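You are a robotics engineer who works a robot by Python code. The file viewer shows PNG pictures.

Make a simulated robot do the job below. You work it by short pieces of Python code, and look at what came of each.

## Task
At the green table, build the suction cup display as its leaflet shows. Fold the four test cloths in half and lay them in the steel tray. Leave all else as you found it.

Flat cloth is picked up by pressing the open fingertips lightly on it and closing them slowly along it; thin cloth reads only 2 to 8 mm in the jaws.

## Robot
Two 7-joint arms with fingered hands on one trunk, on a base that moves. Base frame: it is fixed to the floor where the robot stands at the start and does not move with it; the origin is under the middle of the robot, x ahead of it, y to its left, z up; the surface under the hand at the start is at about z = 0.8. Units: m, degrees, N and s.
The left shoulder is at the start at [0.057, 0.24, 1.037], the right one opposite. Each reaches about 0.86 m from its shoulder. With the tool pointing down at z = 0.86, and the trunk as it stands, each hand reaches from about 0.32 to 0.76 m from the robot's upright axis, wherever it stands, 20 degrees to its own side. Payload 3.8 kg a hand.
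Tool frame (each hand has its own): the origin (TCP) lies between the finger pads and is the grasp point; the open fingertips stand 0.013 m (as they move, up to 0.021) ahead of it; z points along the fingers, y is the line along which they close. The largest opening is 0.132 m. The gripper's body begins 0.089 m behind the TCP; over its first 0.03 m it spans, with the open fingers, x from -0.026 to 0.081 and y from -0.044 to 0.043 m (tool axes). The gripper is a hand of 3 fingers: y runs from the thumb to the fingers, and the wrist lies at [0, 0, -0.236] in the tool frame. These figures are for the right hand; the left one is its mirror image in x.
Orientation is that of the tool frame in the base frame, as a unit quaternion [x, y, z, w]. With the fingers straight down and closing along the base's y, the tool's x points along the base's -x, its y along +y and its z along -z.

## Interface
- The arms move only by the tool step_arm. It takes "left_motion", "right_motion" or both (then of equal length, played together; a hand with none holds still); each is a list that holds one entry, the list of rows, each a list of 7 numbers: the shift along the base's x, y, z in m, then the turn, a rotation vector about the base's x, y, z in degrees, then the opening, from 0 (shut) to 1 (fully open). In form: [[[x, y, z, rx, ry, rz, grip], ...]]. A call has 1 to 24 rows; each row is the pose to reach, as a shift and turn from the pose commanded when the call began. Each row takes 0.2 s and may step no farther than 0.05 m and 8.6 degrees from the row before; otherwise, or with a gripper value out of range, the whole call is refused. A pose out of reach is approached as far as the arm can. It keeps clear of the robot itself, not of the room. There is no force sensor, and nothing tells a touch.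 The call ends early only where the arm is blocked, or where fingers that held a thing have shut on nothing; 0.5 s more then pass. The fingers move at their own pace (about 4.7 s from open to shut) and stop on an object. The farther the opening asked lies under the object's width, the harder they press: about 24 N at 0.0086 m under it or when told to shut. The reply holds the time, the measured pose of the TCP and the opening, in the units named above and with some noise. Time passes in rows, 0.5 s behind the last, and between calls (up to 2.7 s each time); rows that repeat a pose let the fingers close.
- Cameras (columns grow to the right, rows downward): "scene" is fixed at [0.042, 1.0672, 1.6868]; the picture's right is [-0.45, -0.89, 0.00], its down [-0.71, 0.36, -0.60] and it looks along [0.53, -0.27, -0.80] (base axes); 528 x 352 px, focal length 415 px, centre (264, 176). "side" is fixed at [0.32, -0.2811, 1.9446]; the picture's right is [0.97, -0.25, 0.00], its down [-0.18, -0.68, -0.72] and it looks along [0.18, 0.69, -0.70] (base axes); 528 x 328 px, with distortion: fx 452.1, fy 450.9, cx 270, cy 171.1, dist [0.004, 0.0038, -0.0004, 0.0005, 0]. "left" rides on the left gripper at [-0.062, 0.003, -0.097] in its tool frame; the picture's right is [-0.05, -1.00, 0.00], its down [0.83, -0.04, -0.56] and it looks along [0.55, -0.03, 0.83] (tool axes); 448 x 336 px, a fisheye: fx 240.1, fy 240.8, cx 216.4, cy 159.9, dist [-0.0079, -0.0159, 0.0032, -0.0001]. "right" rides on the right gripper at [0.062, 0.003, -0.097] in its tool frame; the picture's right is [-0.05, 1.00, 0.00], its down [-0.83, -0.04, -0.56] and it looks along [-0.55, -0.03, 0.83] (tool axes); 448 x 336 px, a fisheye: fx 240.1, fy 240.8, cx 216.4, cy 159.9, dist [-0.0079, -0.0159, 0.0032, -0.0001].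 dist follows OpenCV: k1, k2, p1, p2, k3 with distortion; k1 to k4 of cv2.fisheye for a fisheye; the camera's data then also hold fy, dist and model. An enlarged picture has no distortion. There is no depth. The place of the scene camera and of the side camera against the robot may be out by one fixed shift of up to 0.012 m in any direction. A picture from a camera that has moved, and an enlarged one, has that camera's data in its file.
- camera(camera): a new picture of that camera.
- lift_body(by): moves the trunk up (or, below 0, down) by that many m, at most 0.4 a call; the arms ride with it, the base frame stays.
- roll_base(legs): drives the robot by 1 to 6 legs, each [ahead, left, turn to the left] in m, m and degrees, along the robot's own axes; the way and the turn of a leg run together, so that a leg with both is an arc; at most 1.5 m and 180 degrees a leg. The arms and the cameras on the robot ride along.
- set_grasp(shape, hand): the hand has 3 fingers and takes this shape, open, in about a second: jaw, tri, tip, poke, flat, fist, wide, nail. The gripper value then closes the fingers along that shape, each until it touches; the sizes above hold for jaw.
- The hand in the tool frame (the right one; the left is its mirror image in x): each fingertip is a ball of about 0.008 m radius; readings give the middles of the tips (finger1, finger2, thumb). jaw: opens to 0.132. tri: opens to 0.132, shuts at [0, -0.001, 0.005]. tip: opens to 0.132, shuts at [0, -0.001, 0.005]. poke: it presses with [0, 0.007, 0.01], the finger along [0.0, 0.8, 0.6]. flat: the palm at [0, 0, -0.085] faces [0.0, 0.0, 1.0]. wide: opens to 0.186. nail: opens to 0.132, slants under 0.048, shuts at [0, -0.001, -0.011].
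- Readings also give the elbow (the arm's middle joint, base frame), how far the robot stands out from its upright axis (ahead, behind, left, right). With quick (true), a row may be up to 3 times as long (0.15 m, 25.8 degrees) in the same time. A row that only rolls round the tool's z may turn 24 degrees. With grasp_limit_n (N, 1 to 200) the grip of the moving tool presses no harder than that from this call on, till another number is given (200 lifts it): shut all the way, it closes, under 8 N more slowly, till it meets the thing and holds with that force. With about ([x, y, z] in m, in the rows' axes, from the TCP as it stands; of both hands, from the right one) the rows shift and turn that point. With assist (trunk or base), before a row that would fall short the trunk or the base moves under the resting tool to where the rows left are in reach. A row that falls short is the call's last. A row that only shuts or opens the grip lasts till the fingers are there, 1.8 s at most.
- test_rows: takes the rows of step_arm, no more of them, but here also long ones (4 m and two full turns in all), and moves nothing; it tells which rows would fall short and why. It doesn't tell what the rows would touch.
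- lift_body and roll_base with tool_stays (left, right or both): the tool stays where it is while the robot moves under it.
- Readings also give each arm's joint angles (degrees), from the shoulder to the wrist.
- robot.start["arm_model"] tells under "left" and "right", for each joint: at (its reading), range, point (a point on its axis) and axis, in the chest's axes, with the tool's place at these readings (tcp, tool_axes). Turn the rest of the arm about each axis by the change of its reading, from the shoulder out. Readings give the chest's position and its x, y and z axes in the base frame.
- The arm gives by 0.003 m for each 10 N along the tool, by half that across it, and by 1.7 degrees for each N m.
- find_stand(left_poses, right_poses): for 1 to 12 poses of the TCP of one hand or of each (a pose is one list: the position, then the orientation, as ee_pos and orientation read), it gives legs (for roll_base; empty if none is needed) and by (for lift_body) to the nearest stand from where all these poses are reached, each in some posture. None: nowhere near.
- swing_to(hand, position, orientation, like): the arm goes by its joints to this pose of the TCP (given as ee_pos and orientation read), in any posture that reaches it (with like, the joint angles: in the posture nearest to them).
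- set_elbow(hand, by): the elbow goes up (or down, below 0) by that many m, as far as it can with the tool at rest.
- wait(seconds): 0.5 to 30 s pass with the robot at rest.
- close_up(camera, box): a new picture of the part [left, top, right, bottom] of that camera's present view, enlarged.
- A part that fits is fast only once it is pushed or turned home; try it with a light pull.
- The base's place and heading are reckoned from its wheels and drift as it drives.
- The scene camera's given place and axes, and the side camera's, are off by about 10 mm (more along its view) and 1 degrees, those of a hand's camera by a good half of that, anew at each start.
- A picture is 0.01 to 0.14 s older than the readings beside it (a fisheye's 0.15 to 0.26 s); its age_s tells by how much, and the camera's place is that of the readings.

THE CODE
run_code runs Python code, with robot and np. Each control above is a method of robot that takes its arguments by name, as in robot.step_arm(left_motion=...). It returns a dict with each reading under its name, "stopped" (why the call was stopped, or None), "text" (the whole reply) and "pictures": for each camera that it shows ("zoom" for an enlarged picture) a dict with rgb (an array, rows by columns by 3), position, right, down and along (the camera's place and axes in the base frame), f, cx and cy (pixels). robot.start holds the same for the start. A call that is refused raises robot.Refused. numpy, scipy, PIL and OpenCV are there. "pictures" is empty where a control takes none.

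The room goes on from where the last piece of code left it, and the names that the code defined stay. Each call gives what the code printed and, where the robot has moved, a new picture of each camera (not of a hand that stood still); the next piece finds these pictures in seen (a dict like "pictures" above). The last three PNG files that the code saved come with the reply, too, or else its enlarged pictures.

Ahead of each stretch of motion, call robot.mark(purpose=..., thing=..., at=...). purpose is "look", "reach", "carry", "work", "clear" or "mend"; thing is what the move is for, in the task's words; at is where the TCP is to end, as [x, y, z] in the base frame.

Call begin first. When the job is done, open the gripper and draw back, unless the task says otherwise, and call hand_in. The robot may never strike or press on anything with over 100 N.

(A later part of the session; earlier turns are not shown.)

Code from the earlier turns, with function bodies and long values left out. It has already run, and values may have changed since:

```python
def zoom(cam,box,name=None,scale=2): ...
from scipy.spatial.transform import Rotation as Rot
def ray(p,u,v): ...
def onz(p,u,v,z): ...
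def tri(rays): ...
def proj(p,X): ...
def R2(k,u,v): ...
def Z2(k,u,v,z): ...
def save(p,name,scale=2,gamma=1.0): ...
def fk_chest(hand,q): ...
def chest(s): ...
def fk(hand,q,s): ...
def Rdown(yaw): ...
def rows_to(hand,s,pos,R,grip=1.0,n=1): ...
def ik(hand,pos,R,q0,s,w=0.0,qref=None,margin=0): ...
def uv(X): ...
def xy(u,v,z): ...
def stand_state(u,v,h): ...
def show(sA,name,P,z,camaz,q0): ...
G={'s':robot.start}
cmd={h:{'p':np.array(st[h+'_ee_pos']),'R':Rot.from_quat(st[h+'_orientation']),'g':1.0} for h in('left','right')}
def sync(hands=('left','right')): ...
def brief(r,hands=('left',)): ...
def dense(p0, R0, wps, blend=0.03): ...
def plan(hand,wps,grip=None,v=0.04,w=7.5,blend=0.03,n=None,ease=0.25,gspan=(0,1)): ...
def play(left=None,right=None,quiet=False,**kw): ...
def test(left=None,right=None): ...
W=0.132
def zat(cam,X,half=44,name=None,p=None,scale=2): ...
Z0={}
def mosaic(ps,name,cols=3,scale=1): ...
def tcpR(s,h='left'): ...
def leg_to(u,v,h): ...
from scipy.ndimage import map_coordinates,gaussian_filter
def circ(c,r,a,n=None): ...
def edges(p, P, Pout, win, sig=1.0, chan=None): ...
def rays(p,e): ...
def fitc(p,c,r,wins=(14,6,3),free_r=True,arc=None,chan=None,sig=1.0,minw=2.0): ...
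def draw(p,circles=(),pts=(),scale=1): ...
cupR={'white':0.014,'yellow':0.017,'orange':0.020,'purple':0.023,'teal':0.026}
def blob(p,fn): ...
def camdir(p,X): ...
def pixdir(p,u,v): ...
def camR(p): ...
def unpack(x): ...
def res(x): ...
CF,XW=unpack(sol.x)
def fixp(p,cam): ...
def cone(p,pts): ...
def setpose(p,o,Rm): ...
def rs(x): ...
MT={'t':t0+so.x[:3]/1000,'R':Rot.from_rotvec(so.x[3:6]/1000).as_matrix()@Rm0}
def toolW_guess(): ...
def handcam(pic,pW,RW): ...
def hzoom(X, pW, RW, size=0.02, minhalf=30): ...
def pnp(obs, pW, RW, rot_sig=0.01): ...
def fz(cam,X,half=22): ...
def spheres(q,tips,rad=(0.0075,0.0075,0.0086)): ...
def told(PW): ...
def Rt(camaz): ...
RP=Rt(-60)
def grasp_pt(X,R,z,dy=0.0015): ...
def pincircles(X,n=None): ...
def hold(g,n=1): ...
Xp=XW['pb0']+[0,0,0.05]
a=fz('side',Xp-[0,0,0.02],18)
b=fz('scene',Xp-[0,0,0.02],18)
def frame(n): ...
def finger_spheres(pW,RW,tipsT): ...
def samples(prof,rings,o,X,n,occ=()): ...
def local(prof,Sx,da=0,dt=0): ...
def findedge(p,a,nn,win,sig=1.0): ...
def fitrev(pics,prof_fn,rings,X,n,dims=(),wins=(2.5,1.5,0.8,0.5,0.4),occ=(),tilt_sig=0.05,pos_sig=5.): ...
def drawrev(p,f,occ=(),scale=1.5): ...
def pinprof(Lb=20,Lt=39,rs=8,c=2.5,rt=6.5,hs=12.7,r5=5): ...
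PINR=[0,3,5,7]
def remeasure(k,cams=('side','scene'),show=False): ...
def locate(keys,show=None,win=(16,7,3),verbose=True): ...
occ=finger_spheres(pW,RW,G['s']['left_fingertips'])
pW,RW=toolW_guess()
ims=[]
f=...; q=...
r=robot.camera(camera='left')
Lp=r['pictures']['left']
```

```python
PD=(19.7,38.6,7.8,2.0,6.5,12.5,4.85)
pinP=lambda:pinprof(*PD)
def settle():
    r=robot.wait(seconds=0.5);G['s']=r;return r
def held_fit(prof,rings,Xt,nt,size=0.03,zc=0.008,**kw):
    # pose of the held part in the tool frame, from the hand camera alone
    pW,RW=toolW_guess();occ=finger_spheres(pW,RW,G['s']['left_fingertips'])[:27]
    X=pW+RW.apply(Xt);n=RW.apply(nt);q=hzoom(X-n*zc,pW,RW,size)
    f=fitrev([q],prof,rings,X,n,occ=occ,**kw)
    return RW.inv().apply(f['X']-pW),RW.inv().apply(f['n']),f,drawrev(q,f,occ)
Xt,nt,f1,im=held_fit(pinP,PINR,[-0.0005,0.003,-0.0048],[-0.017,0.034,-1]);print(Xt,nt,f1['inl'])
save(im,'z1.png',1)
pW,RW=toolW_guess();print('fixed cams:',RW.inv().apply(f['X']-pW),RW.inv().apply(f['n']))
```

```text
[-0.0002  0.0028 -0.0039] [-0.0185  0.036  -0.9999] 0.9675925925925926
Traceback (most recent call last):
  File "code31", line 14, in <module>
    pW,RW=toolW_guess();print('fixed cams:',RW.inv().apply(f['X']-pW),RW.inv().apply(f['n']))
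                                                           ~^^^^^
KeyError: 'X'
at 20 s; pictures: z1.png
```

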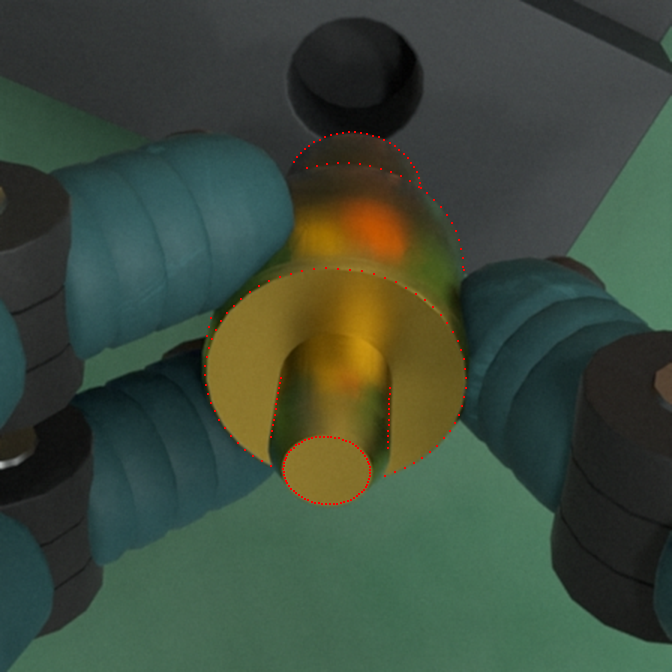

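```python
def upright(Rnom,nt):
    n=Rnom.apply(nt);n/=np.linalg.norm(n);ax=np.cross(n,[0,0,1]);return Rot.from_rotvec(ax/np.linalg.norm(ax)*np.arcsin(np.linalg.norm(ax)))*Rnom
def tiltR():
    v=G['dR'].as_rotvec();return Rot.from_rotvec(v)
def pose_for(Xt,nt,Xw,Rnom):
    RWt=upright(Rnom,nt);return told(np.array(Xw)-RWt.apply(Xt)),G['dR'].inv()*RWt
LT=0.0386;LB=0.0197
H={'Xt':Xt,'nt':nt/np.linalg.norm(nt)}
Ph,Rh=pose_for(H['Xt'],H['nt'],XW['h0']+[0,0,LT+0.008],RP);print(Ph)
c=cmd['left']['p']
rows=plan('left',[((c+Ph)/2+[0,0,0.018],None),(Ph+[0,0,0.012],Rh),(Ph,Rh)],v=0.035)
print(len(rows),test(left=rows))
r=play(left=rows);settle()
G['held']=[(np.array([0,0.002,0.01]),0.014)]
pW,RW=locate(['h0','h1','pb1','r_orange'],show='z3.png')
def views(prof,rings,X,n,pW,RW,zc=0.02,half=18,fit=True,name='z1.png'):
    occ=finger_spheres(pW,RW,G['s']['left_fingertips'])
    ps=[hzoom(X-n*zc,pW,RW,0.035),fz('side',X-n*zc,half),fz('scene',X-n*zc,half*1.4)]
    f=fitrev(ps[1:],prof,rings,X,n,occ=occ) if fit else {'X':X,'n':n,'prof':prof(),'rings':rings}
    ims=[drawrev(p,f,occ,scale=1.15) for p in ps];mosaic(ims,name,3);return f,ps
Xt,nt,f1,im=held_fit(pinP,PINR,H['Xt'],H['nt']);print(Xt,nt,f1['inl'])
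f,ps=views(pinP,PINR,f1['X'],f1['n'],pW,RW)
print('hand: tip-hole',(f1['X']-f1['n']*LT-XW['h0'])*1000,f1['n']);print('fixed: tip-hole',(f['X']-f['n']*LT-XW['h0'])*1000,f['n'],f['inl'],f['N'])
```

```text
[0.2953 0.9791 0.8774]
8 True
t 22.9 stopped None | left p [0.2962 0.9789 0.8777] (cmd [0.2953 0.9791 0.8774]) z-axis [ 0.024  0.016 -1.   ] w 0.0157 q [ 65 147 -41 144 -56  59 -83] elbow(uv) [0.38 1.11 1.25] | base [-0.1291, 0.7811, -27.1] chest [-0.0851, 0.7574, 1.0303]
locate ['h1'] shift [ 0.2  -2.6   0.31] off [-1.4   0.6  -0.49] dR [-0.36 -0.43  0.28] rms 0.00 sd [ 4.52  2.71 19.31]
[-0.0002  0.0028 -0.0041] [-0.0201  0.0389 -0.999 ] 0.9395348837209302
hand: tip-hole [ 0.8178 -2.6369  8.9599] [0.0113 0.0044 0.9999]
fixed: tip-hole [ 0.9289 -2.6015 10.1089] [ 0.0087 -0.0008  1.    ] 0.8210526315789474 285
at 23 s; pictures: scene, left, side, z3.png, z1.png
```

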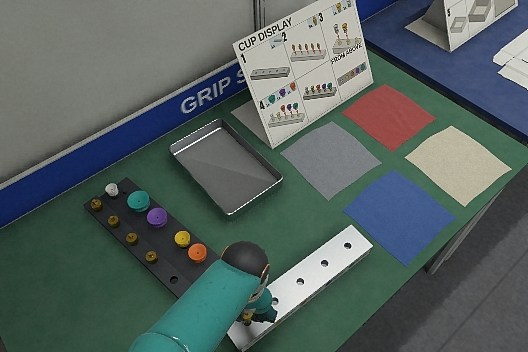

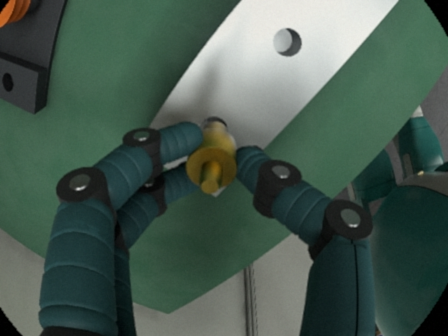

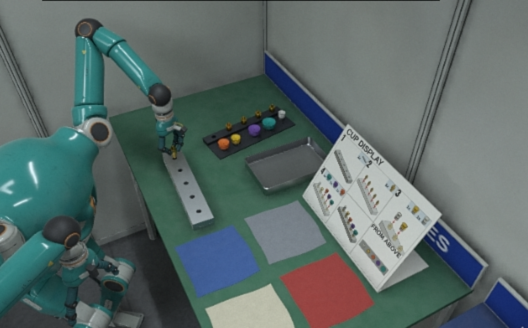

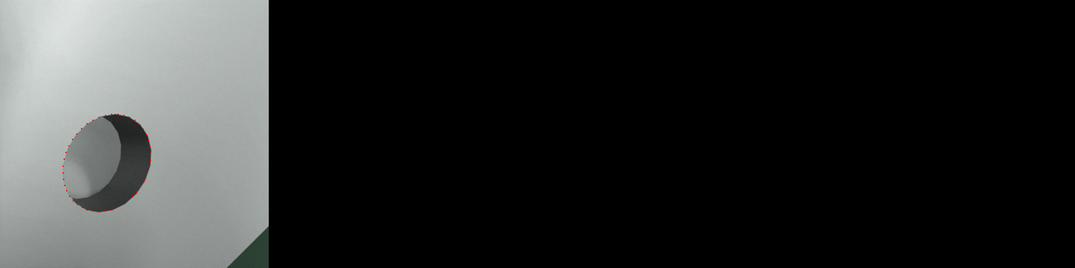

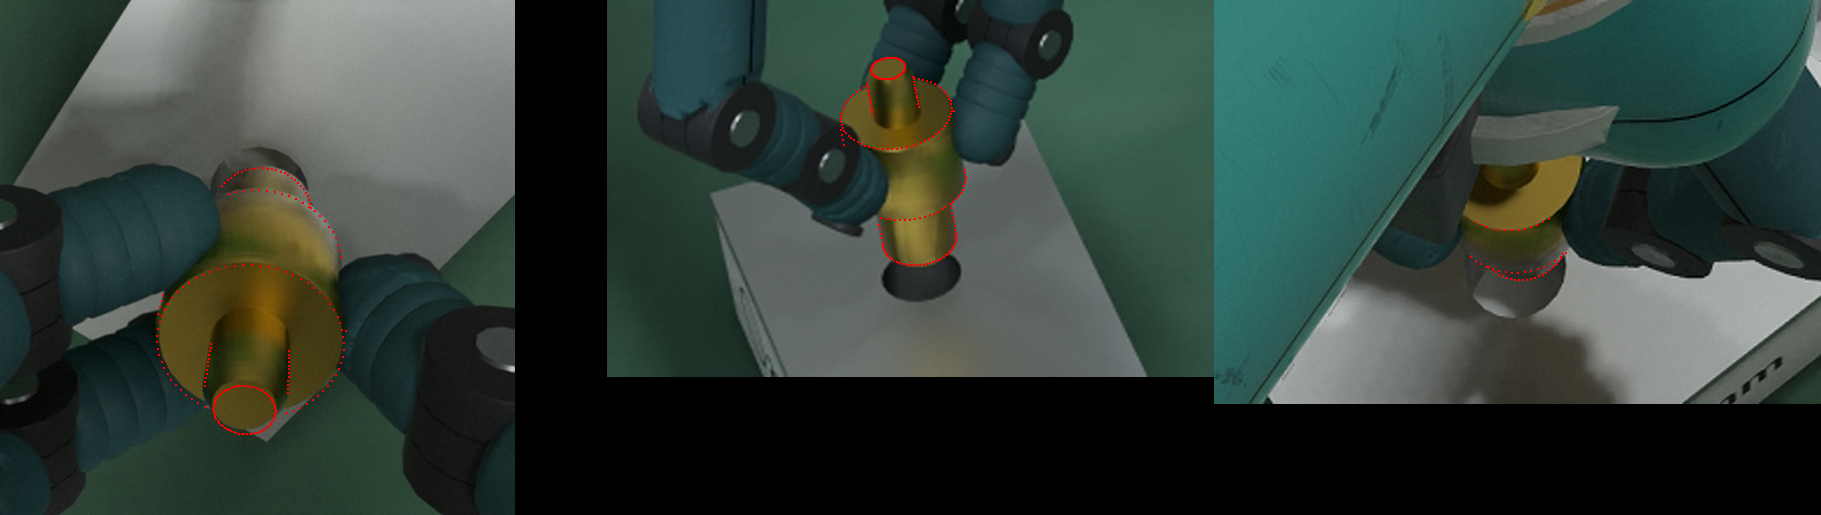

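```python
pm=np.array(G['s']['left_ee_pos'])
d=np.array([-0.0009,0.0026,0])
for dz in(-0.005,-0.03,-0.035):
    tgt=pm+d+[0,0,dz]
    rows=[list(map(float,np.r_[(tgt-cmd['left']['p']),0,0,0,0]))]
    print(dz,robot.test_rows(left_motion=[rows])['text'].split('\n')[0])
    for q0 in(G['s']['left_joint angles'],[116,130,-85,140,-75,80,-90]):
        q,e1,e2=ik('left',tgt,cmd['left']['R'],q0,G['s'],w=0.005);print(q.round(0),round(e1,2),round(e2,2))
print(fk('left',G['s']['left_joint angles'],G['s'])[0],pm)
print([uv(x).round(3) for x in fk('left',G['s']['left_joint angles'],G['s'])[2]])
```

```text
-0.005 every row is in reach
[ 64. 147. -42. 144. -57.  58. -83.] 1.04 0.15
[ 64. 147. -42. 144. -57.  58. -83.] 1.04 0.15
-0.03 left hand would fall short: row 1 (row 1: joint 2, 4 at its end (1 is at the shoulder); short by 0.021 m and 0.0 degrees; another posture of the arm reaches the last pose; with assist the robot looks for a place from which the rows are in reach)
[ 55. 147. -40. 144. -59.  50. -83.] 4.58 0.68
[ 55. 147. -40. 144. -59.  50. -83.] 4.58 0.68
-0.035 left hand would fall short: row 1 (row 1: joint 2, 4 at its end (1 is at the shoulder); short by 0.032 m and 0.0 degrees; another posture of the arm reaches the last pose; with assist the robot looks for a place from which the rows are in reach)
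[ 53. 147. -40. 144. -60.  49. -83.] 5.09 0.76
[ 53. 147. -40. 144. -60.  49. -83.] 5.09 0.76
[0.2965 0.9793 0.8778] [0.2963 0.9793 0.8779]
[array([0.217, 0.878, 1.02 ]), array([0.276, 0.914, 1.021]), array([0.299, 0.978, 1.089]), array([0.379, 1.115, 1.253]), array([0.438, 1.042, 1.218]), array([0.508, 0.883, 1.114]), array([0.509, 0.884, 1.059])]
at 23 s; pictures: scene, side
```

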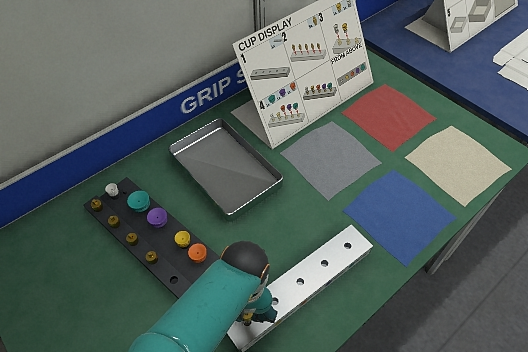

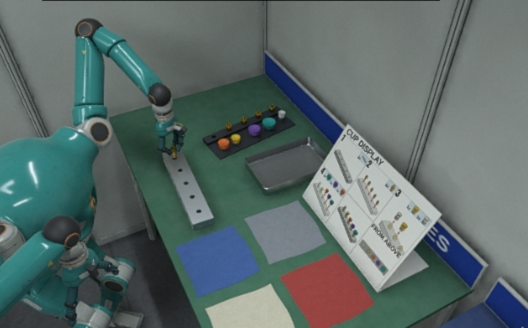

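```python
bx,by,bh=G['s']['robot x, y, heading'];b0=uv([bx,by,0])
s2=stand_state(b0[0]-0.035,b0[1],bh-13.3)
for nm,X,z,az in(('h0',XW['h0'],0.843,-60),('h1',XW['h1'],0.843,-60),('pb2',XW['pb2'],0.84,-60),('pb2',XW['pb2'],0.9,-60),('purple',XW['r_purple'],0.835,8),('h0 cup',XW['h0'],0.88,-82)):
    q,e1,e2=ik('left',told([X[0],X[1],z]),Rt(az),[105,125,-80,120,-72,80,-90],s2,w=0.02);print(nm,q.round(0),round(e1,2))
leg=leg_to(b0[0]-0.035,b0[1],bh-13.3);leg[2]=0.0;print(leg)
robot.mark(purpose='carry',thing='first brass pin',at=list(map(float,cmd['left']['p'])))
r=robot.roll_base(legs=[leg],tool_stays='left');G['s']=r;brief(r);print(uv(r['robot x, y, heading']))
```

```text
h0 [105. 129. -78. 139. -75.  77. -75.] 0.0
h1 [108. 114. -75. 137. -77.  80. -61.] 0.0
pb2 [ 103.   94.  -82.   46.  -73.   87. -133.] 0.03
pb2 [ 112.   93.  -82.   42.  -79.   96. -135.] 0.03
purple [108.  85. -85.  42. -75.  88. -60.] 0.02
h0 cup [110. 130. -74. 137. -70.  84. -98.] 0.0
[-0.026653840763785845, -0.022684196537209496, 0.0]
t 24.9 stopped None | left p [0.2967 0.9799 0.8769] (cmd [0.2953 0.9791 0.8774]) z-axis [ 0.033  0.016 -0.999] w 0.0157 q [ 62 143 -41 137 -58  60 -86] elbow(uv) [0.36 1.11 1.24] | base [-0.1651, 0.7741, -26.9] chest [-0.1185, 0.7495, 1.0306]
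[  0.0174   0.7913 -26.9   ]
at 25 s; pictures: scene, right, side
```

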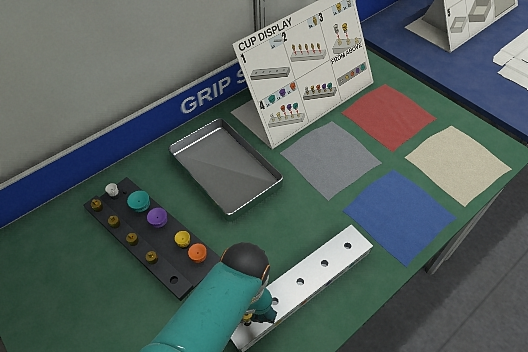

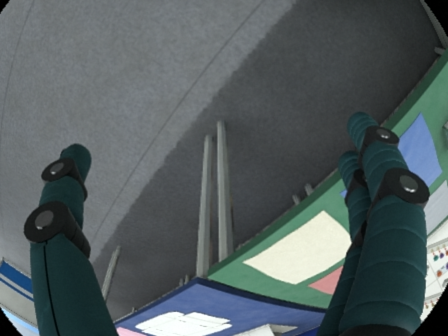

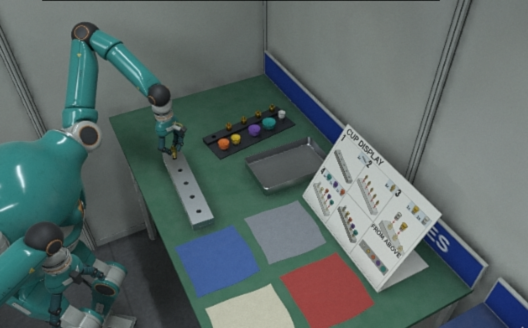

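```python
r=settle();sync();brief(r)
def measure(prof,rings,L,target,keys,zc=0.02,size=0.03,hzc=0.008,name='z1.png'):
    pW,RW=locate(keys)
    Xt,nt,f1,im=held_fit(prof,rings,H['Xt'],H['nt'],size=size,zc=hzc)
    f,ps=views(prof,rings,f1['X'],f1['n'],pW,RW,zc=zc,name=name)
    eh=f1['X']-f1['n']*L-target;ef=f['X']-f['n']*L-target
    print('in tool',Xt,nt,round(f1['inl'],2))
    print('hand : tip-target',(eh*1000).round(2),f1['n'].round(3));print('fixed: tip-target',(ef*1000).round(2),f['n'].round(3),round(f['inl'],2),f['N'])
    H['Xt'],H['nt']=Xt,nt
    return eh,ef,f1,f
eh,ef,f1,f=measure(pinP,PINR,LT,XW['h0'],['h1'])
```

```text
t 25.4 stopped None | left p [0.2962 0.9799 0.8772] (cmd [0.2962 0.9799 0.8772]) z-axis [ 0.034  0.018 -0.999] w 0.0157 q [ 62 143 -41 137 -58  60 -86] elbow(uv) [0.36 1.11 1.25] | base [-0.1652, 0.7741, -26.9] chest [-0.119, 0.7495, 1.0306]
locate ['h1'] shift [-0.18  0.57 -0.04] off [-1.57  1.17 -0.53] dR [-0.36 -0.43  0.28] rms 0.00 sd [ 4.36  2.83 19.32]
in tool [-0.0002  0.0028 -0.004 ] [-0.0187  0.0393 -0.9991] 0.95
hand : tip-target [ 0.88 -1.32  8.13] [0.    0.001 1.   ]
fixed: tip-target [ 1.14 -1.47  9.4 ] [-0.001  0.     1.   ] 0.82 274
at 25 s; pictures: scene, side, z1.png
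```

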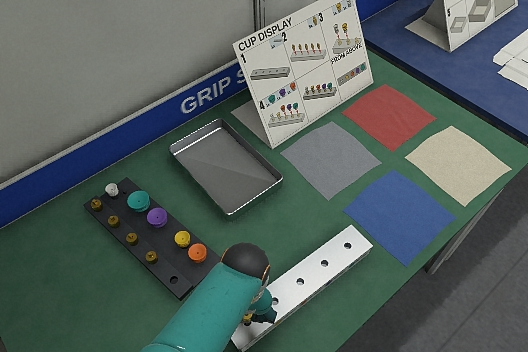

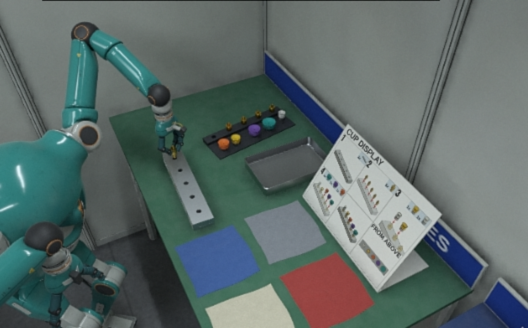

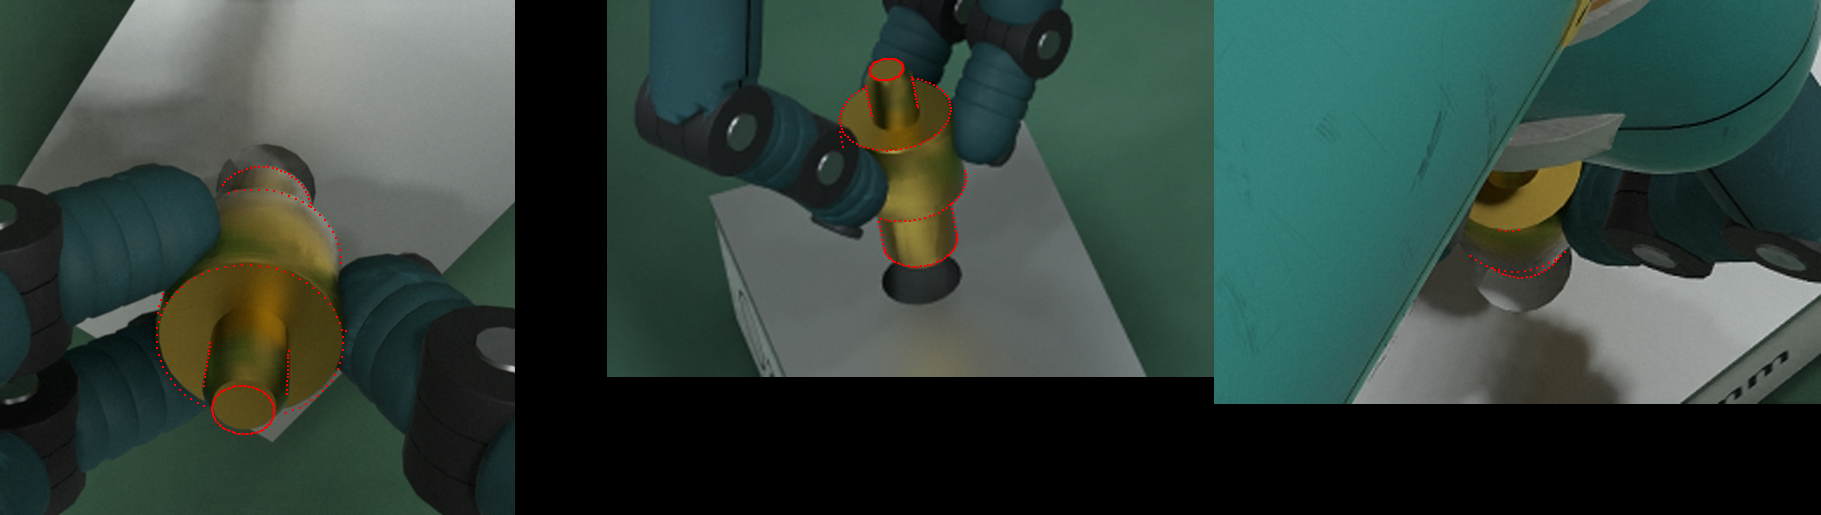

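```python
def vrows(dxy,zs,g=None):
    g=cmd['left']['g'] if g is None else g
    return [[float(dxy[0]),float(dxy[1]),float(z),0,0,0,float(g)] for z in zs]
rows=vrows([-0.001,0.0014],[-0.003,-0.007,-0.012,-0.018,-0.024,-0.028])
print(test(left=rows))
robot.mark(purpose='work',thing='first brass pin into the bar',at=list(map(float,cmd['left']['p']+rows[-1][:3])))
r=play(left=rows);r=settle();brief(r)
eh,ef,f1,f=measure(pinP,[0,3,5],LB,XW['h0'],['h1'])
```

```text
True
t 26.9 stopped None | left p [0.2945 0.9815 0.8494] (cmd [0.2952 0.9813 0.8492]) z-axis [ 0.034  0.018 -0.999] w 0.0157 q [ 67 137 -47 139 -67  61 -80] elbow(uv) [0.39 1.13 1.22] | base [-0.1652, 0.7741, -26.9] chest [-0.1193, 0.7497, 1.0308]
t 27.4 stopped None | left p [0.2947 0.9814 0.8494] (cmd [0.2952 0.9813 0.8492]) z-axis [ 0.034  0.018 -0.999] w 0.0157 q [ 67 137 -47 139 -67  61 -80] elbow(uv) [0.39 1.13 1.22] | base [-0.1652, 0.7741, -26.9] chest [-0.1194, 0.7497, 1.0308]
locate ['h1'] shift [ 0.12  0.07 -0.05] off [-1.45  1.25 -0.58] dR [-0.36 -0.43  0.28] rms 0.00 sd [ 5.13  3.76 18.97]
in tool [-0.0002  0.0028 -0.004 ] [-0.0216  0.0381 -0.999 ] 0.87
hand : tip-target [-0.49  0.34 -0.75] [ 0.001 -0.001  1.   ]
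fixed: tip-target [-0.33 -0.04  0.92] [ 0.002 -0.006  1.   ] 0.81 209
at 27 s; pictures: scene, left, side, z1.png
```

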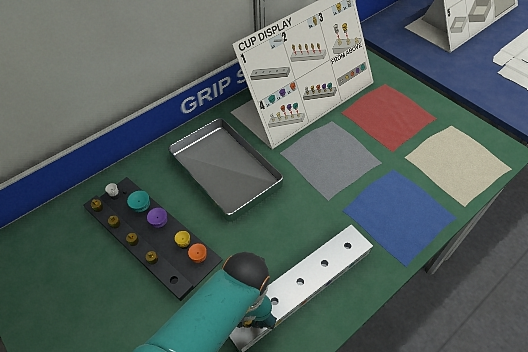

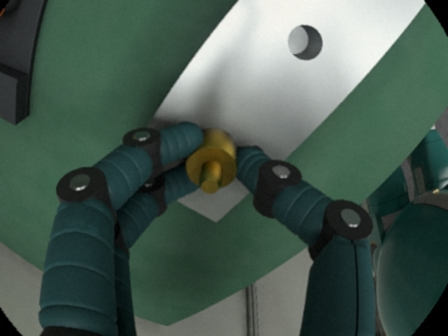

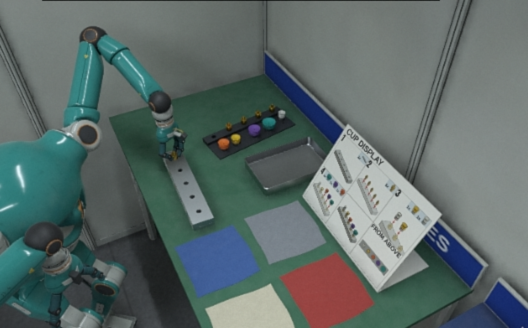

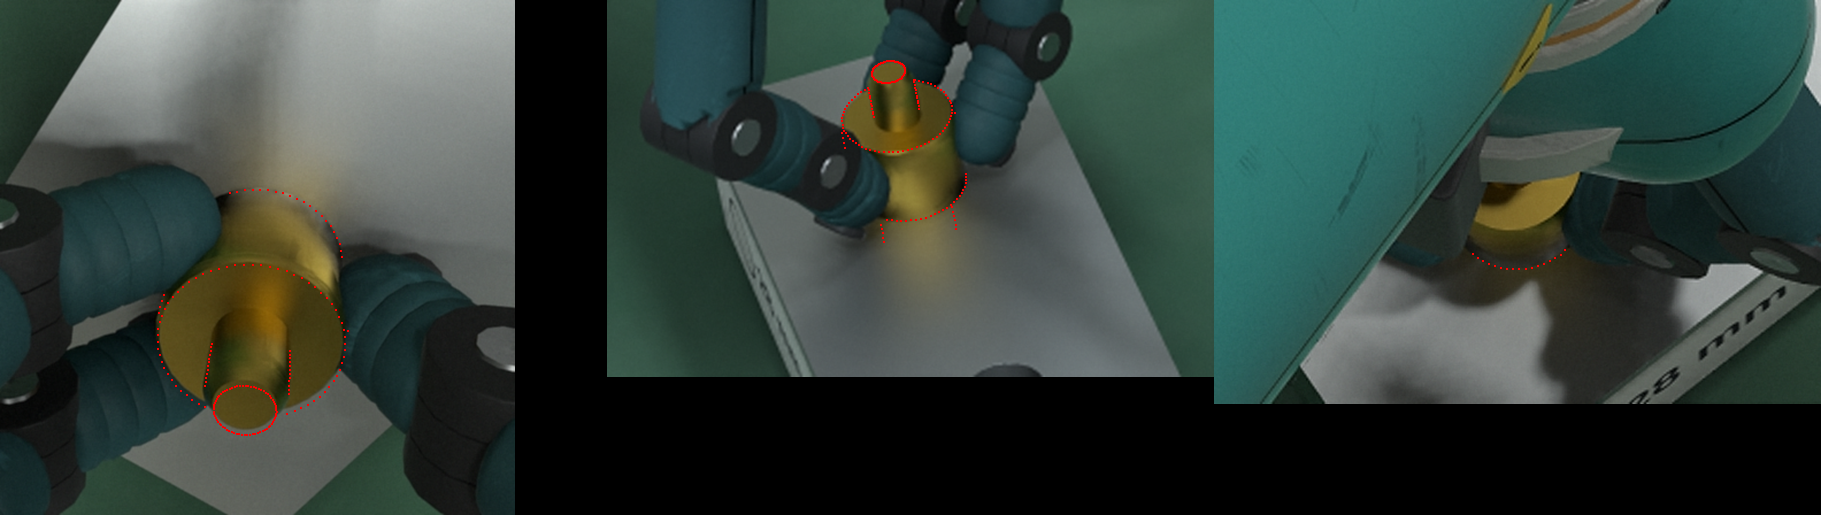

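```python
zseat=cmd['left']['p'][2]
rows=vrows([0.0003,0],[-0.0025,-0.005,-0.007])
r=play(left=rows);r=settle();brief(r);print(r['left_fingertips'])
eh,ef,f1,f=measure(pinP,[0,3,5],LB,XW['h0'],['h1'])
```

```text
t 28.2 stopped None | left p [0.2951 0.9813 0.8484] (cmd [0.2955 0.9813 0.8422]) z-axis [ 0.038  0.018 -0.999] w 0.0159 q [ 67 137 -48 139 -67  60 -79] elbow(uv) [0.39 1.12 1.22] | base [-0.1652, 0.7741, -26.9] chest [-0.1202, 0.7495, 1.031]
t 28.7 stopped None | left p [0.2951 0.9813 0.8484] (cmd [0.2955 0.9813 0.8422]) z-axis [ 0.038  0.018 -0.999] w 0.0162 q [ 67 137 -47 139 -67  60 -79] elbow(uv) [0.39 1.12 1.22] | base [-0.1652, 0.7741, -26.9] chest [-0.1203, 0.7495, 1.031]
[[-0.0119, 0.0152, 0.0047], [0.0124, 0.0151, 0.0046], [-0.0001, -0.0148, 0.0031]]
locate ['h1'] shift [-0.19 -0.05  0.06] off [-1.64  1.2  -0.52] dR [-0.36 -0.43  0.28] rms 0.00 sd [ 5.13  3.75 18.97]
in tool [-0.0002  0.0029 -0.005 ] [-0.0298  0.0417 -0.9987] 0.92
hand : tip-target [-0.37  0.28 -0.69] [ 0.005 -0.005  1.   ]
fixed: tip-target [-0.16 -0.12  0.9 ] [ 0.001 -0.011  1.   ] 0.78 209
at 29 s; pictures: scene, side, z1.png
```

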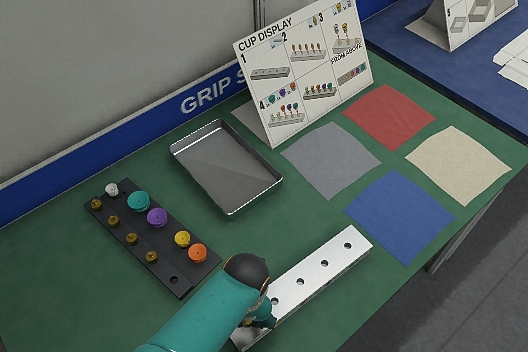

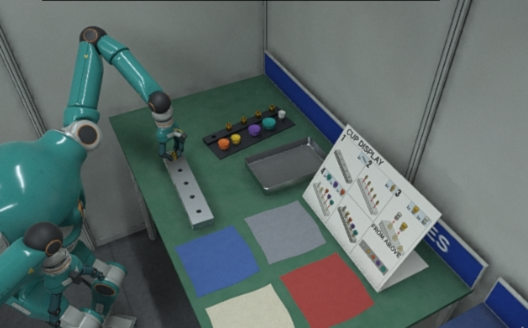

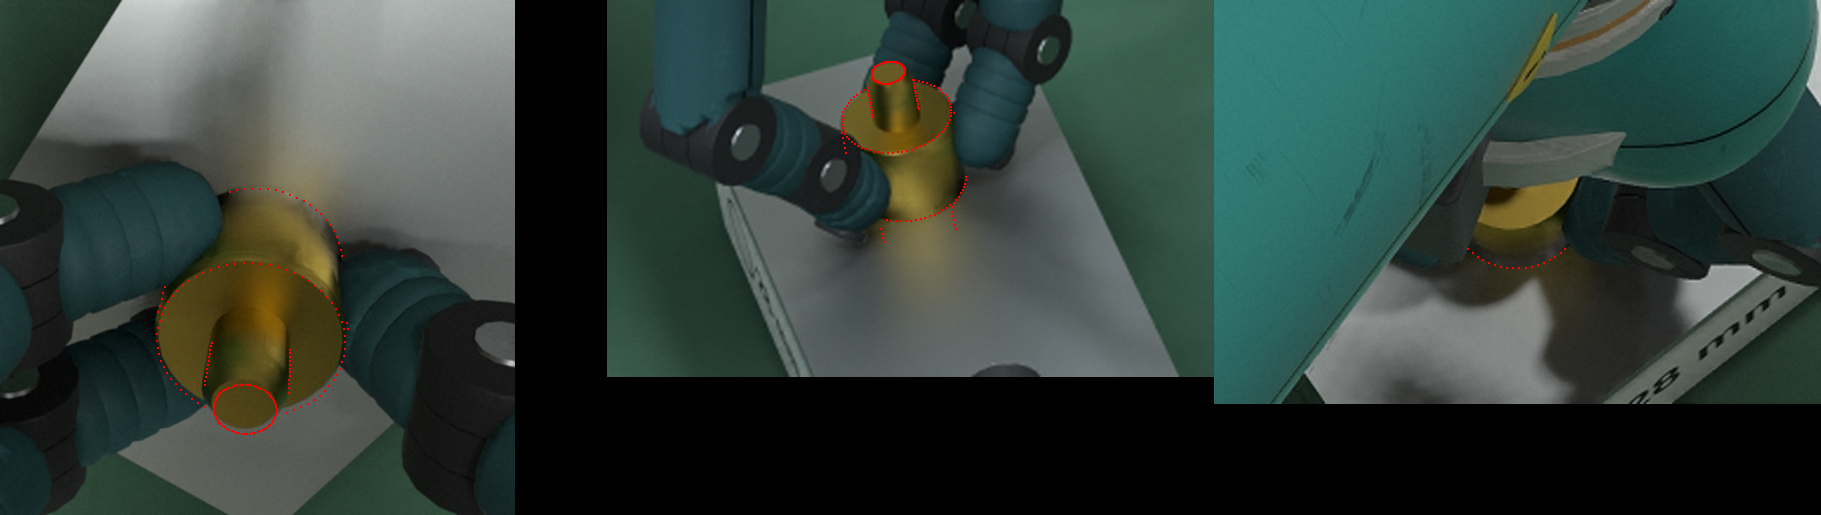

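```python
rows=vrows([0,0],[0.0055,0.0092])
r=play(left=rows);r=settle();brief(r)
eh,ef,f1,f=measure(pinP,[0,3,5],LB,XW['h0'],['h1'])
print(remeasure('h1',('side',)),remeasure('h4',('side',)))
```

```text
t 29.5 stopped None | left p [0.2949 0.9814 0.8513] (cmd [0.2955 0.9813 0.8514]) z-axis [ 0.034  0.018 -0.999] w 0.0159 q [ 67 138 -47 139 -66  61 -80] elbow(uv) [0.38 1.12 1.22] | base [-0.1652, 0.7741, -26.9] chest [-0.1195, 0.7495, 1.0308]
t 30.0 stopped None | left p [0.295  0.9815 0.8514] (cmd [0.2955 0.9813 0.8514]) z-axis [ 0.034  0.018 -0.999] w 0.0159 q [ 67 138 -47 139 -66  61 -80] elbow(uv) [0.38 1.12 1.22] | base [-0.1652, 0.7741, -26.9] chest [-0.1194, 0.7496, 1.0309]
locate ['h1'] shift [ 0.07 -0.03 -0.01] off [-1.57  1.17 -0.53] dR [-0.36 -0.43  0.28] rms 0.00 sd [ 5.07  3.7  18.99]
in tool [-0.0002  0.0026 -0.0041] [-0.0263  0.0306 -0.9992] 0.9
hand : tip-target [-0.45  0.37  1.34] [-0.001 -0.01   1.   ]
fixed: tip-target [-0.03  0.06  2.78] [-0.004 -0.02   1.   ] 0.77 211
{'side': (array([-0.02, -0.11]), np.float64(0.95))} {'side': (array([-0.05, -0.12]), np.float64(1.0))}
at 30 s; pictures: scene, side, z1.png
```

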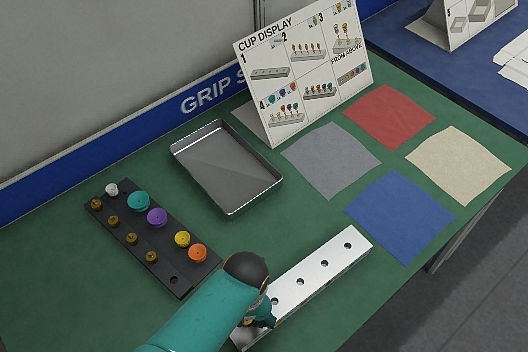

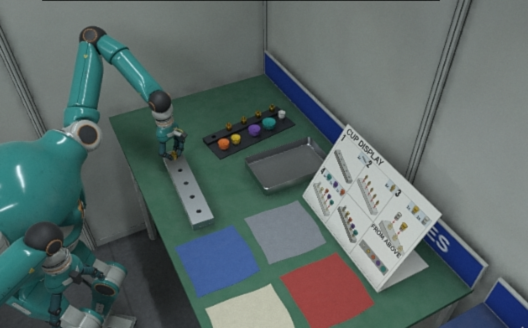

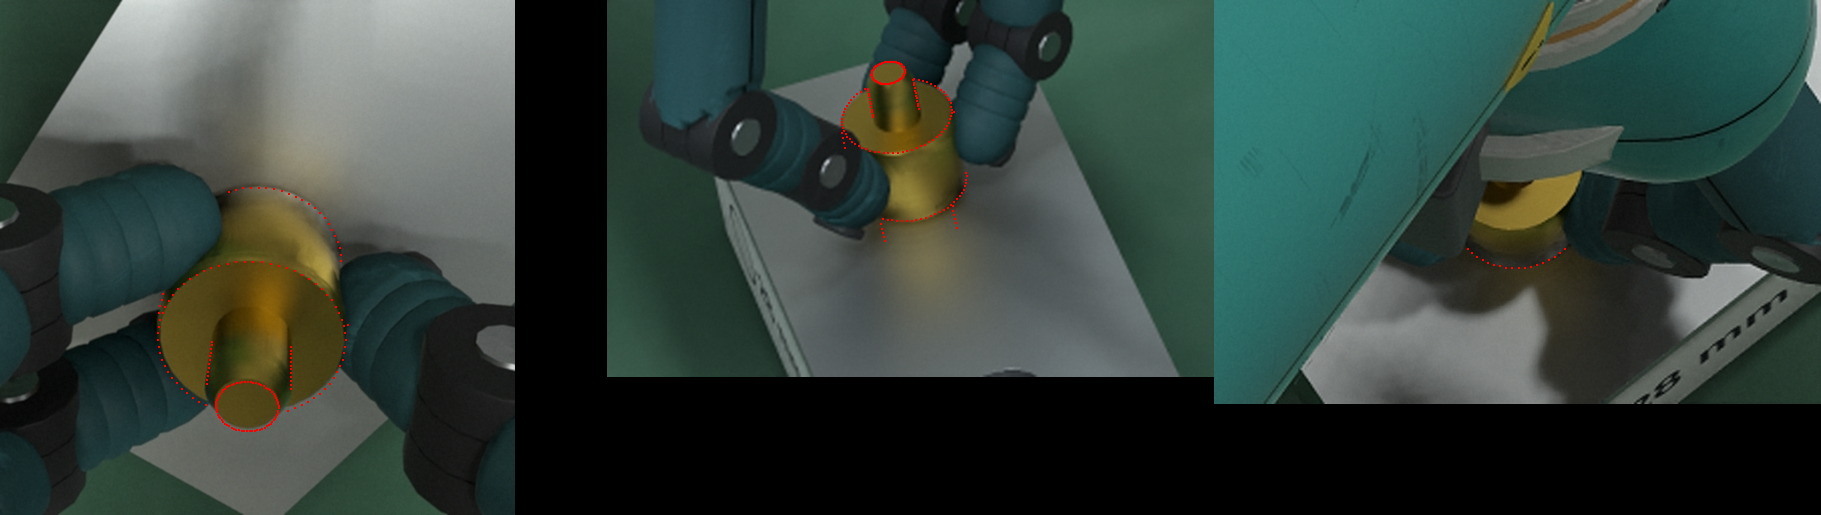

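```python
a=fz('side',XW['h0']+[0,0,0.012],11);save(a,'z1.png',2)
# hole depth from the floor circle seen by the scene camera at the start
for i in (0,1,2):
    q=fixp(Z0['sc_h%d'%i],'sc');best=[]
    for dep in np.arange(0.012,0.032,0.0005):
        c=XW['h%d'%i]-[0,0,dep];d=XW['h%d'%i]-q['position'];az=np.degrees(np.arctan2(d[1],d[0]))
        aa=np.radians(np.arange(az-35,az+35,3));e,w=edges(q,circ(c,0.0086,aa),circ(c,0.0095,aa),0.75,1.0)
        uvp=proj(q,circ(c,0.0086,aa));img=gaussian_filter(q['rgb'].astype(float).mean(2),1);gy,gx=np.gradient(img);gm=np.hypot(gx,gy)
        best.append((map_coordinates(gm,[uvp[:,1]-.5,uvp[:,0]-.5],order=1).mean(),dep))
    print(i,max(best))
zoom('side',[352,160,392,200],'z2.png',2)
zoom('scene',[268,25,312,65],'z3.png',2)
```

```text
0 (np.float64(22.36365526586758), np.float64(0.02200000000000001))
1 (np.float64(21.90494964578869), np.float64(0.02200000000000001))
2 (np.float64(17.466388692854007), np.float64(0.02200000000000001))
at 30 s; pictures: z1.png, z2.png, z3.png
```

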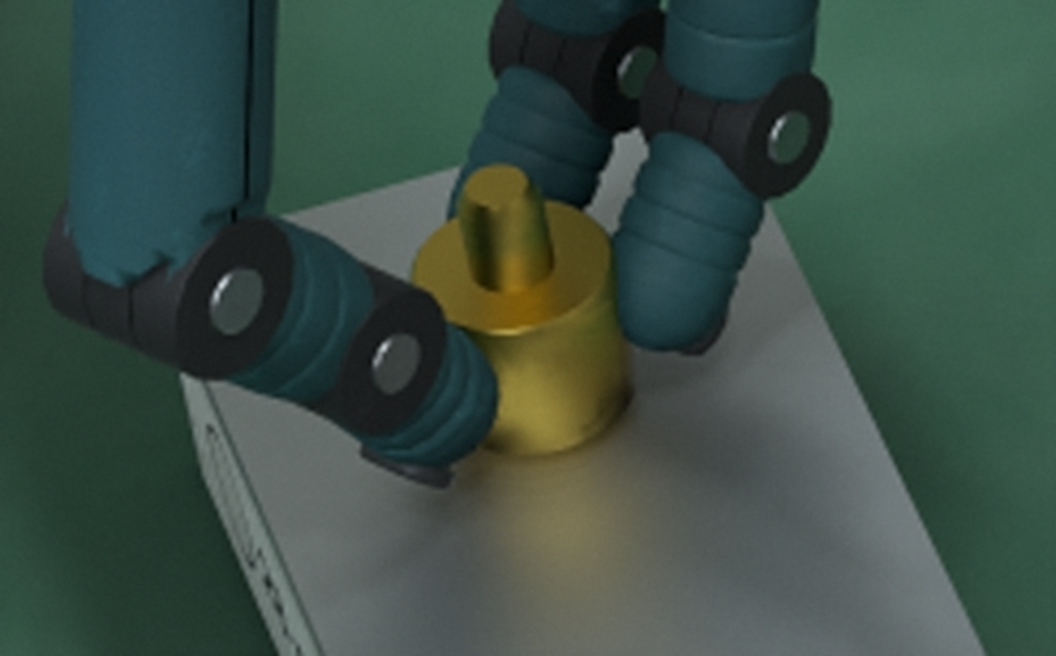

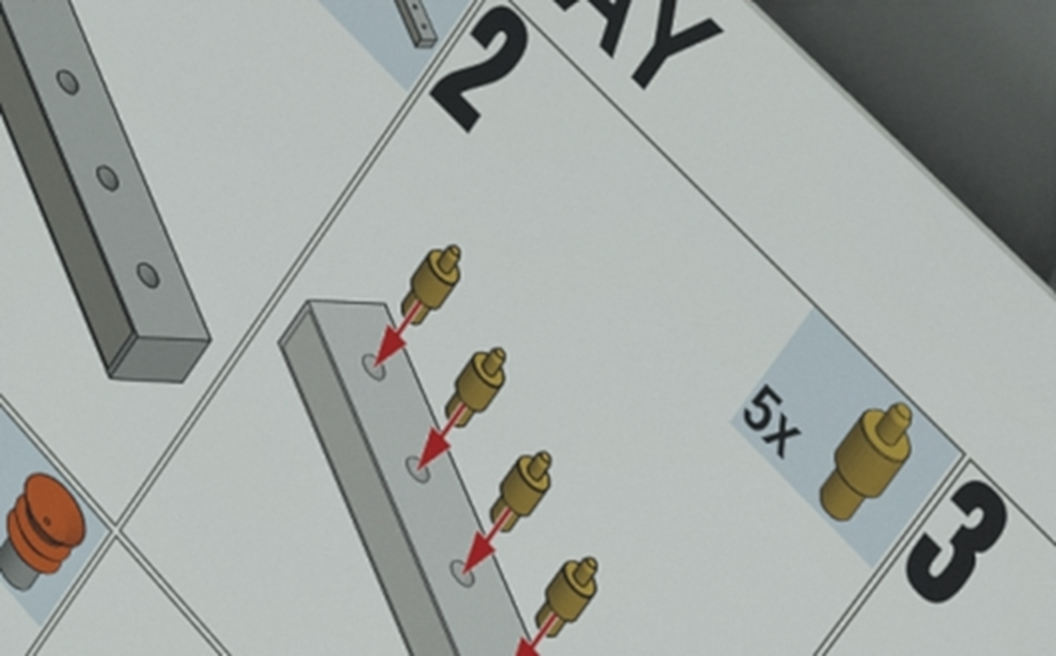

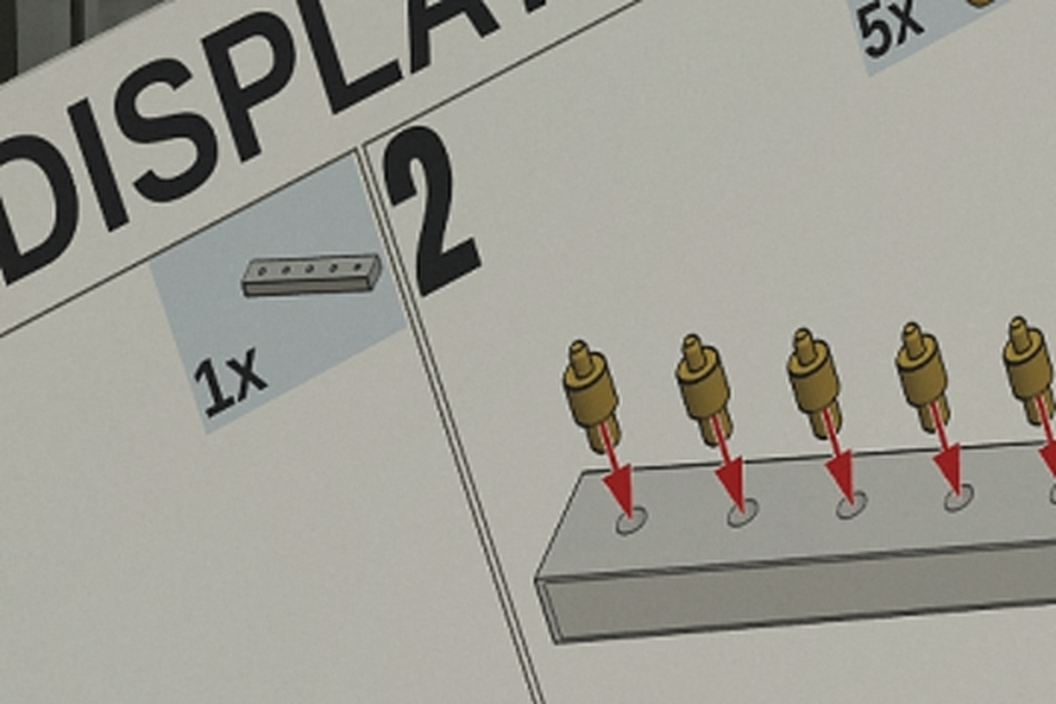

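```python
pW,RW=toolW_guess();pW=pW+[0,0,0.0012]
def on_toolplane(q,u,v,x):
    o,d=ray(q,u,v);ol=RW.inv().apply(o-pW);dl=RW.inv().apply(d);P=ol+dl*(x-ol[0])/dl[0];return P,pW+RW.apply(P)
for x in(-0.004,-0.006):
    print('thumb nail',x,on_toolplane(a,446/2,486/2,x),on_toolplane(a,365/2,460/2,x))
for x in(-0.012-0.004,-0.012): print('f1 nail',on_toolplane(a,700/2,354/2,x))
tips=pW+RW.apply(G['s']['left_fingertips'])
save(draw(a,spheres(a,tips)+[(XW['h0'],0.0085),(XW['h0'],0.012)],scale=2),'z1.png',1)
q=hzoom(XW['h0']+[0,0,0.008],*toolW_guess(),0.022);save(q,'z2.png',2)
```

```text
thumb nail -0.004 (array([-0.004 , -0.0182,  0.0131]), array([0.2834, 0.9674, 0.8383])) (array([-0.004 , -0.0288,  0.    ]), array([0.2752, 0.96  , 0.851 ]))
thumb nail -0.006 (array([-0.006 , -0.0199,  0.0108]), array([0.2835, 0.9648, 0.8407])) (array([-0.006 , -0.0304, -0.0023]), array([0.2753, 0.9574, 0.8533]))
f1 nail (array([-0.016 ,  0.0138,  0.0125]), array([0.315 , 0.9806, 0.8404]))
f1 nail (array([-0.012 ,  0.0173,  0.0173]), array([0.3149, 0.986 , 0.8357]))
at 30 s; pictures: z1.png, z2.png
```

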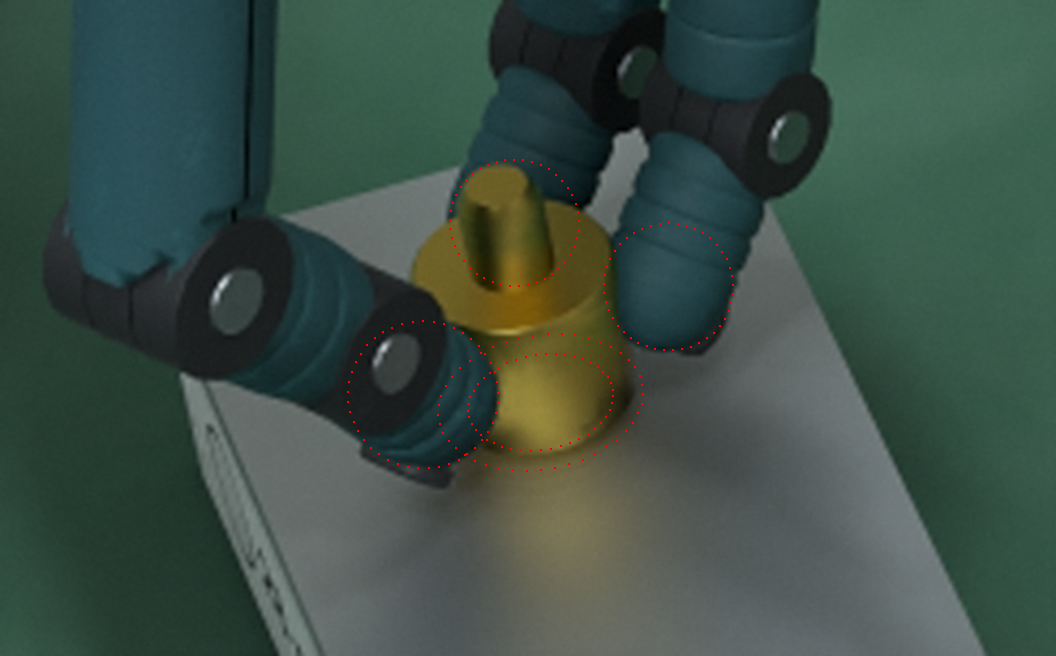

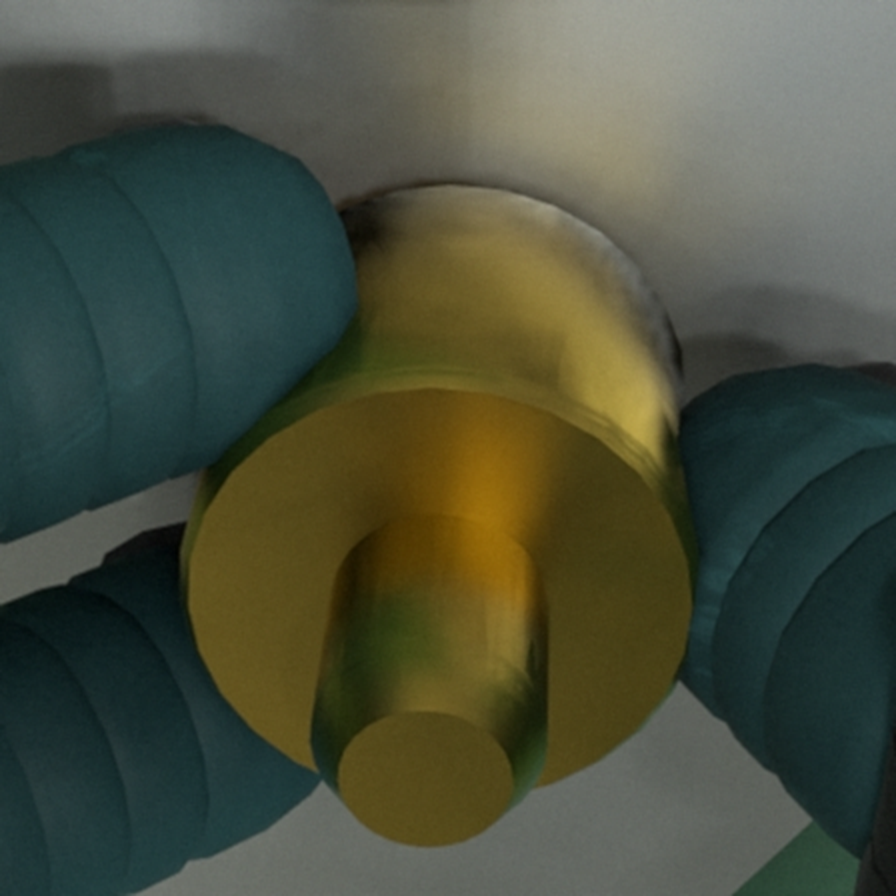

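```python
robot.mark(purpose='mend',thing='first brass pin, press home again',at=list(map(float,cmd['left']['p'])))
g1=0.024/W
rows=[[0,0,-0.002,0,0,0,0.0],[0,0,-0.002,0,0,0,g1],[0,0,0.0018,0,0,0,g1],[0,0,0.0018,0,0,0,0.0]]
r=play(left=rows);print(r['left_fingertips'])
rows=vrows([0,0],[0.006,0.015,0.023,0.026]);r=play(left=rows);r=settle();brief(r)
H['Xt']=H['Xt']+[0,0,0.0038]
eh,ef,f1,f=measure(pinP,PINR,LT,XW['h0'],['h1'])
```

```text
t 32.3 stopped None | left p [0.2949 0.9814 0.853 ] (cmd [0.2955 0.9813 0.8532]) z-axis [ 0.034  0.018 -0.999] w 0.0168 q [ 67 138 -47 139 -66  61 -80] elbow(uv) [0.38 1.13 1.22] | base [-0.1652, 0.7741, -26.9] chest [-0.1194, 0.7496, 1.0309]
[[-0.0114, 0.0164, 0.0052], [0.0119, 0.0152, 0.0033], [-0.0001, -0.0148, 0.0031]]
t 33.5 stopped None | left p [0.2956 0.9813 0.8794] (cmd [0.2955 0.9813 0.8792]) z-axis [ 0.034  0.018 -0.999] w 0.0165 q [ 74 138 -47 138 -63  68 -81] elbow(uv) [0.38 1.14 1.21] | base [-0.1652, 0.7741, -26.9] chest [-0.1193, 0.7495, 1.0305]
t 34.0 stopped None | left p [0.2956 0.9813 0.8794] (cmd [0.2955 0.9813 0.8792]) z-axis [ 0.034  0.018 -0.999] w 0.0165 q [ 74 138 -47 138 -63  68 -81] elbow(uv) [0.38 1.14 1.21] | base [-0.1652, 0.7741, -26.9] chest [-0.1193, 0.7495, 1.0305]
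locate ['h1'] shift [-0.05  0.13 -0.01] off [-1.62  1.3  -0.54] dR [-0.36 -0.43  0.28] rms 0.00 sd [ 4.2   3.   19.33]
in tool [-0.0007  0.003  -0.0018] [-0.0233  0.0615 -0.9978] 0.91
hand : tip-target [ 0.1  -0.42  8.14] [0.019 0.013 1.   ]
fixed: tip-target [ 0.11 -0.65  8.79] [0.018 0.017 1.   ] 0.83 278
at 34 s; pictures: scene, left, side, z1.png
```

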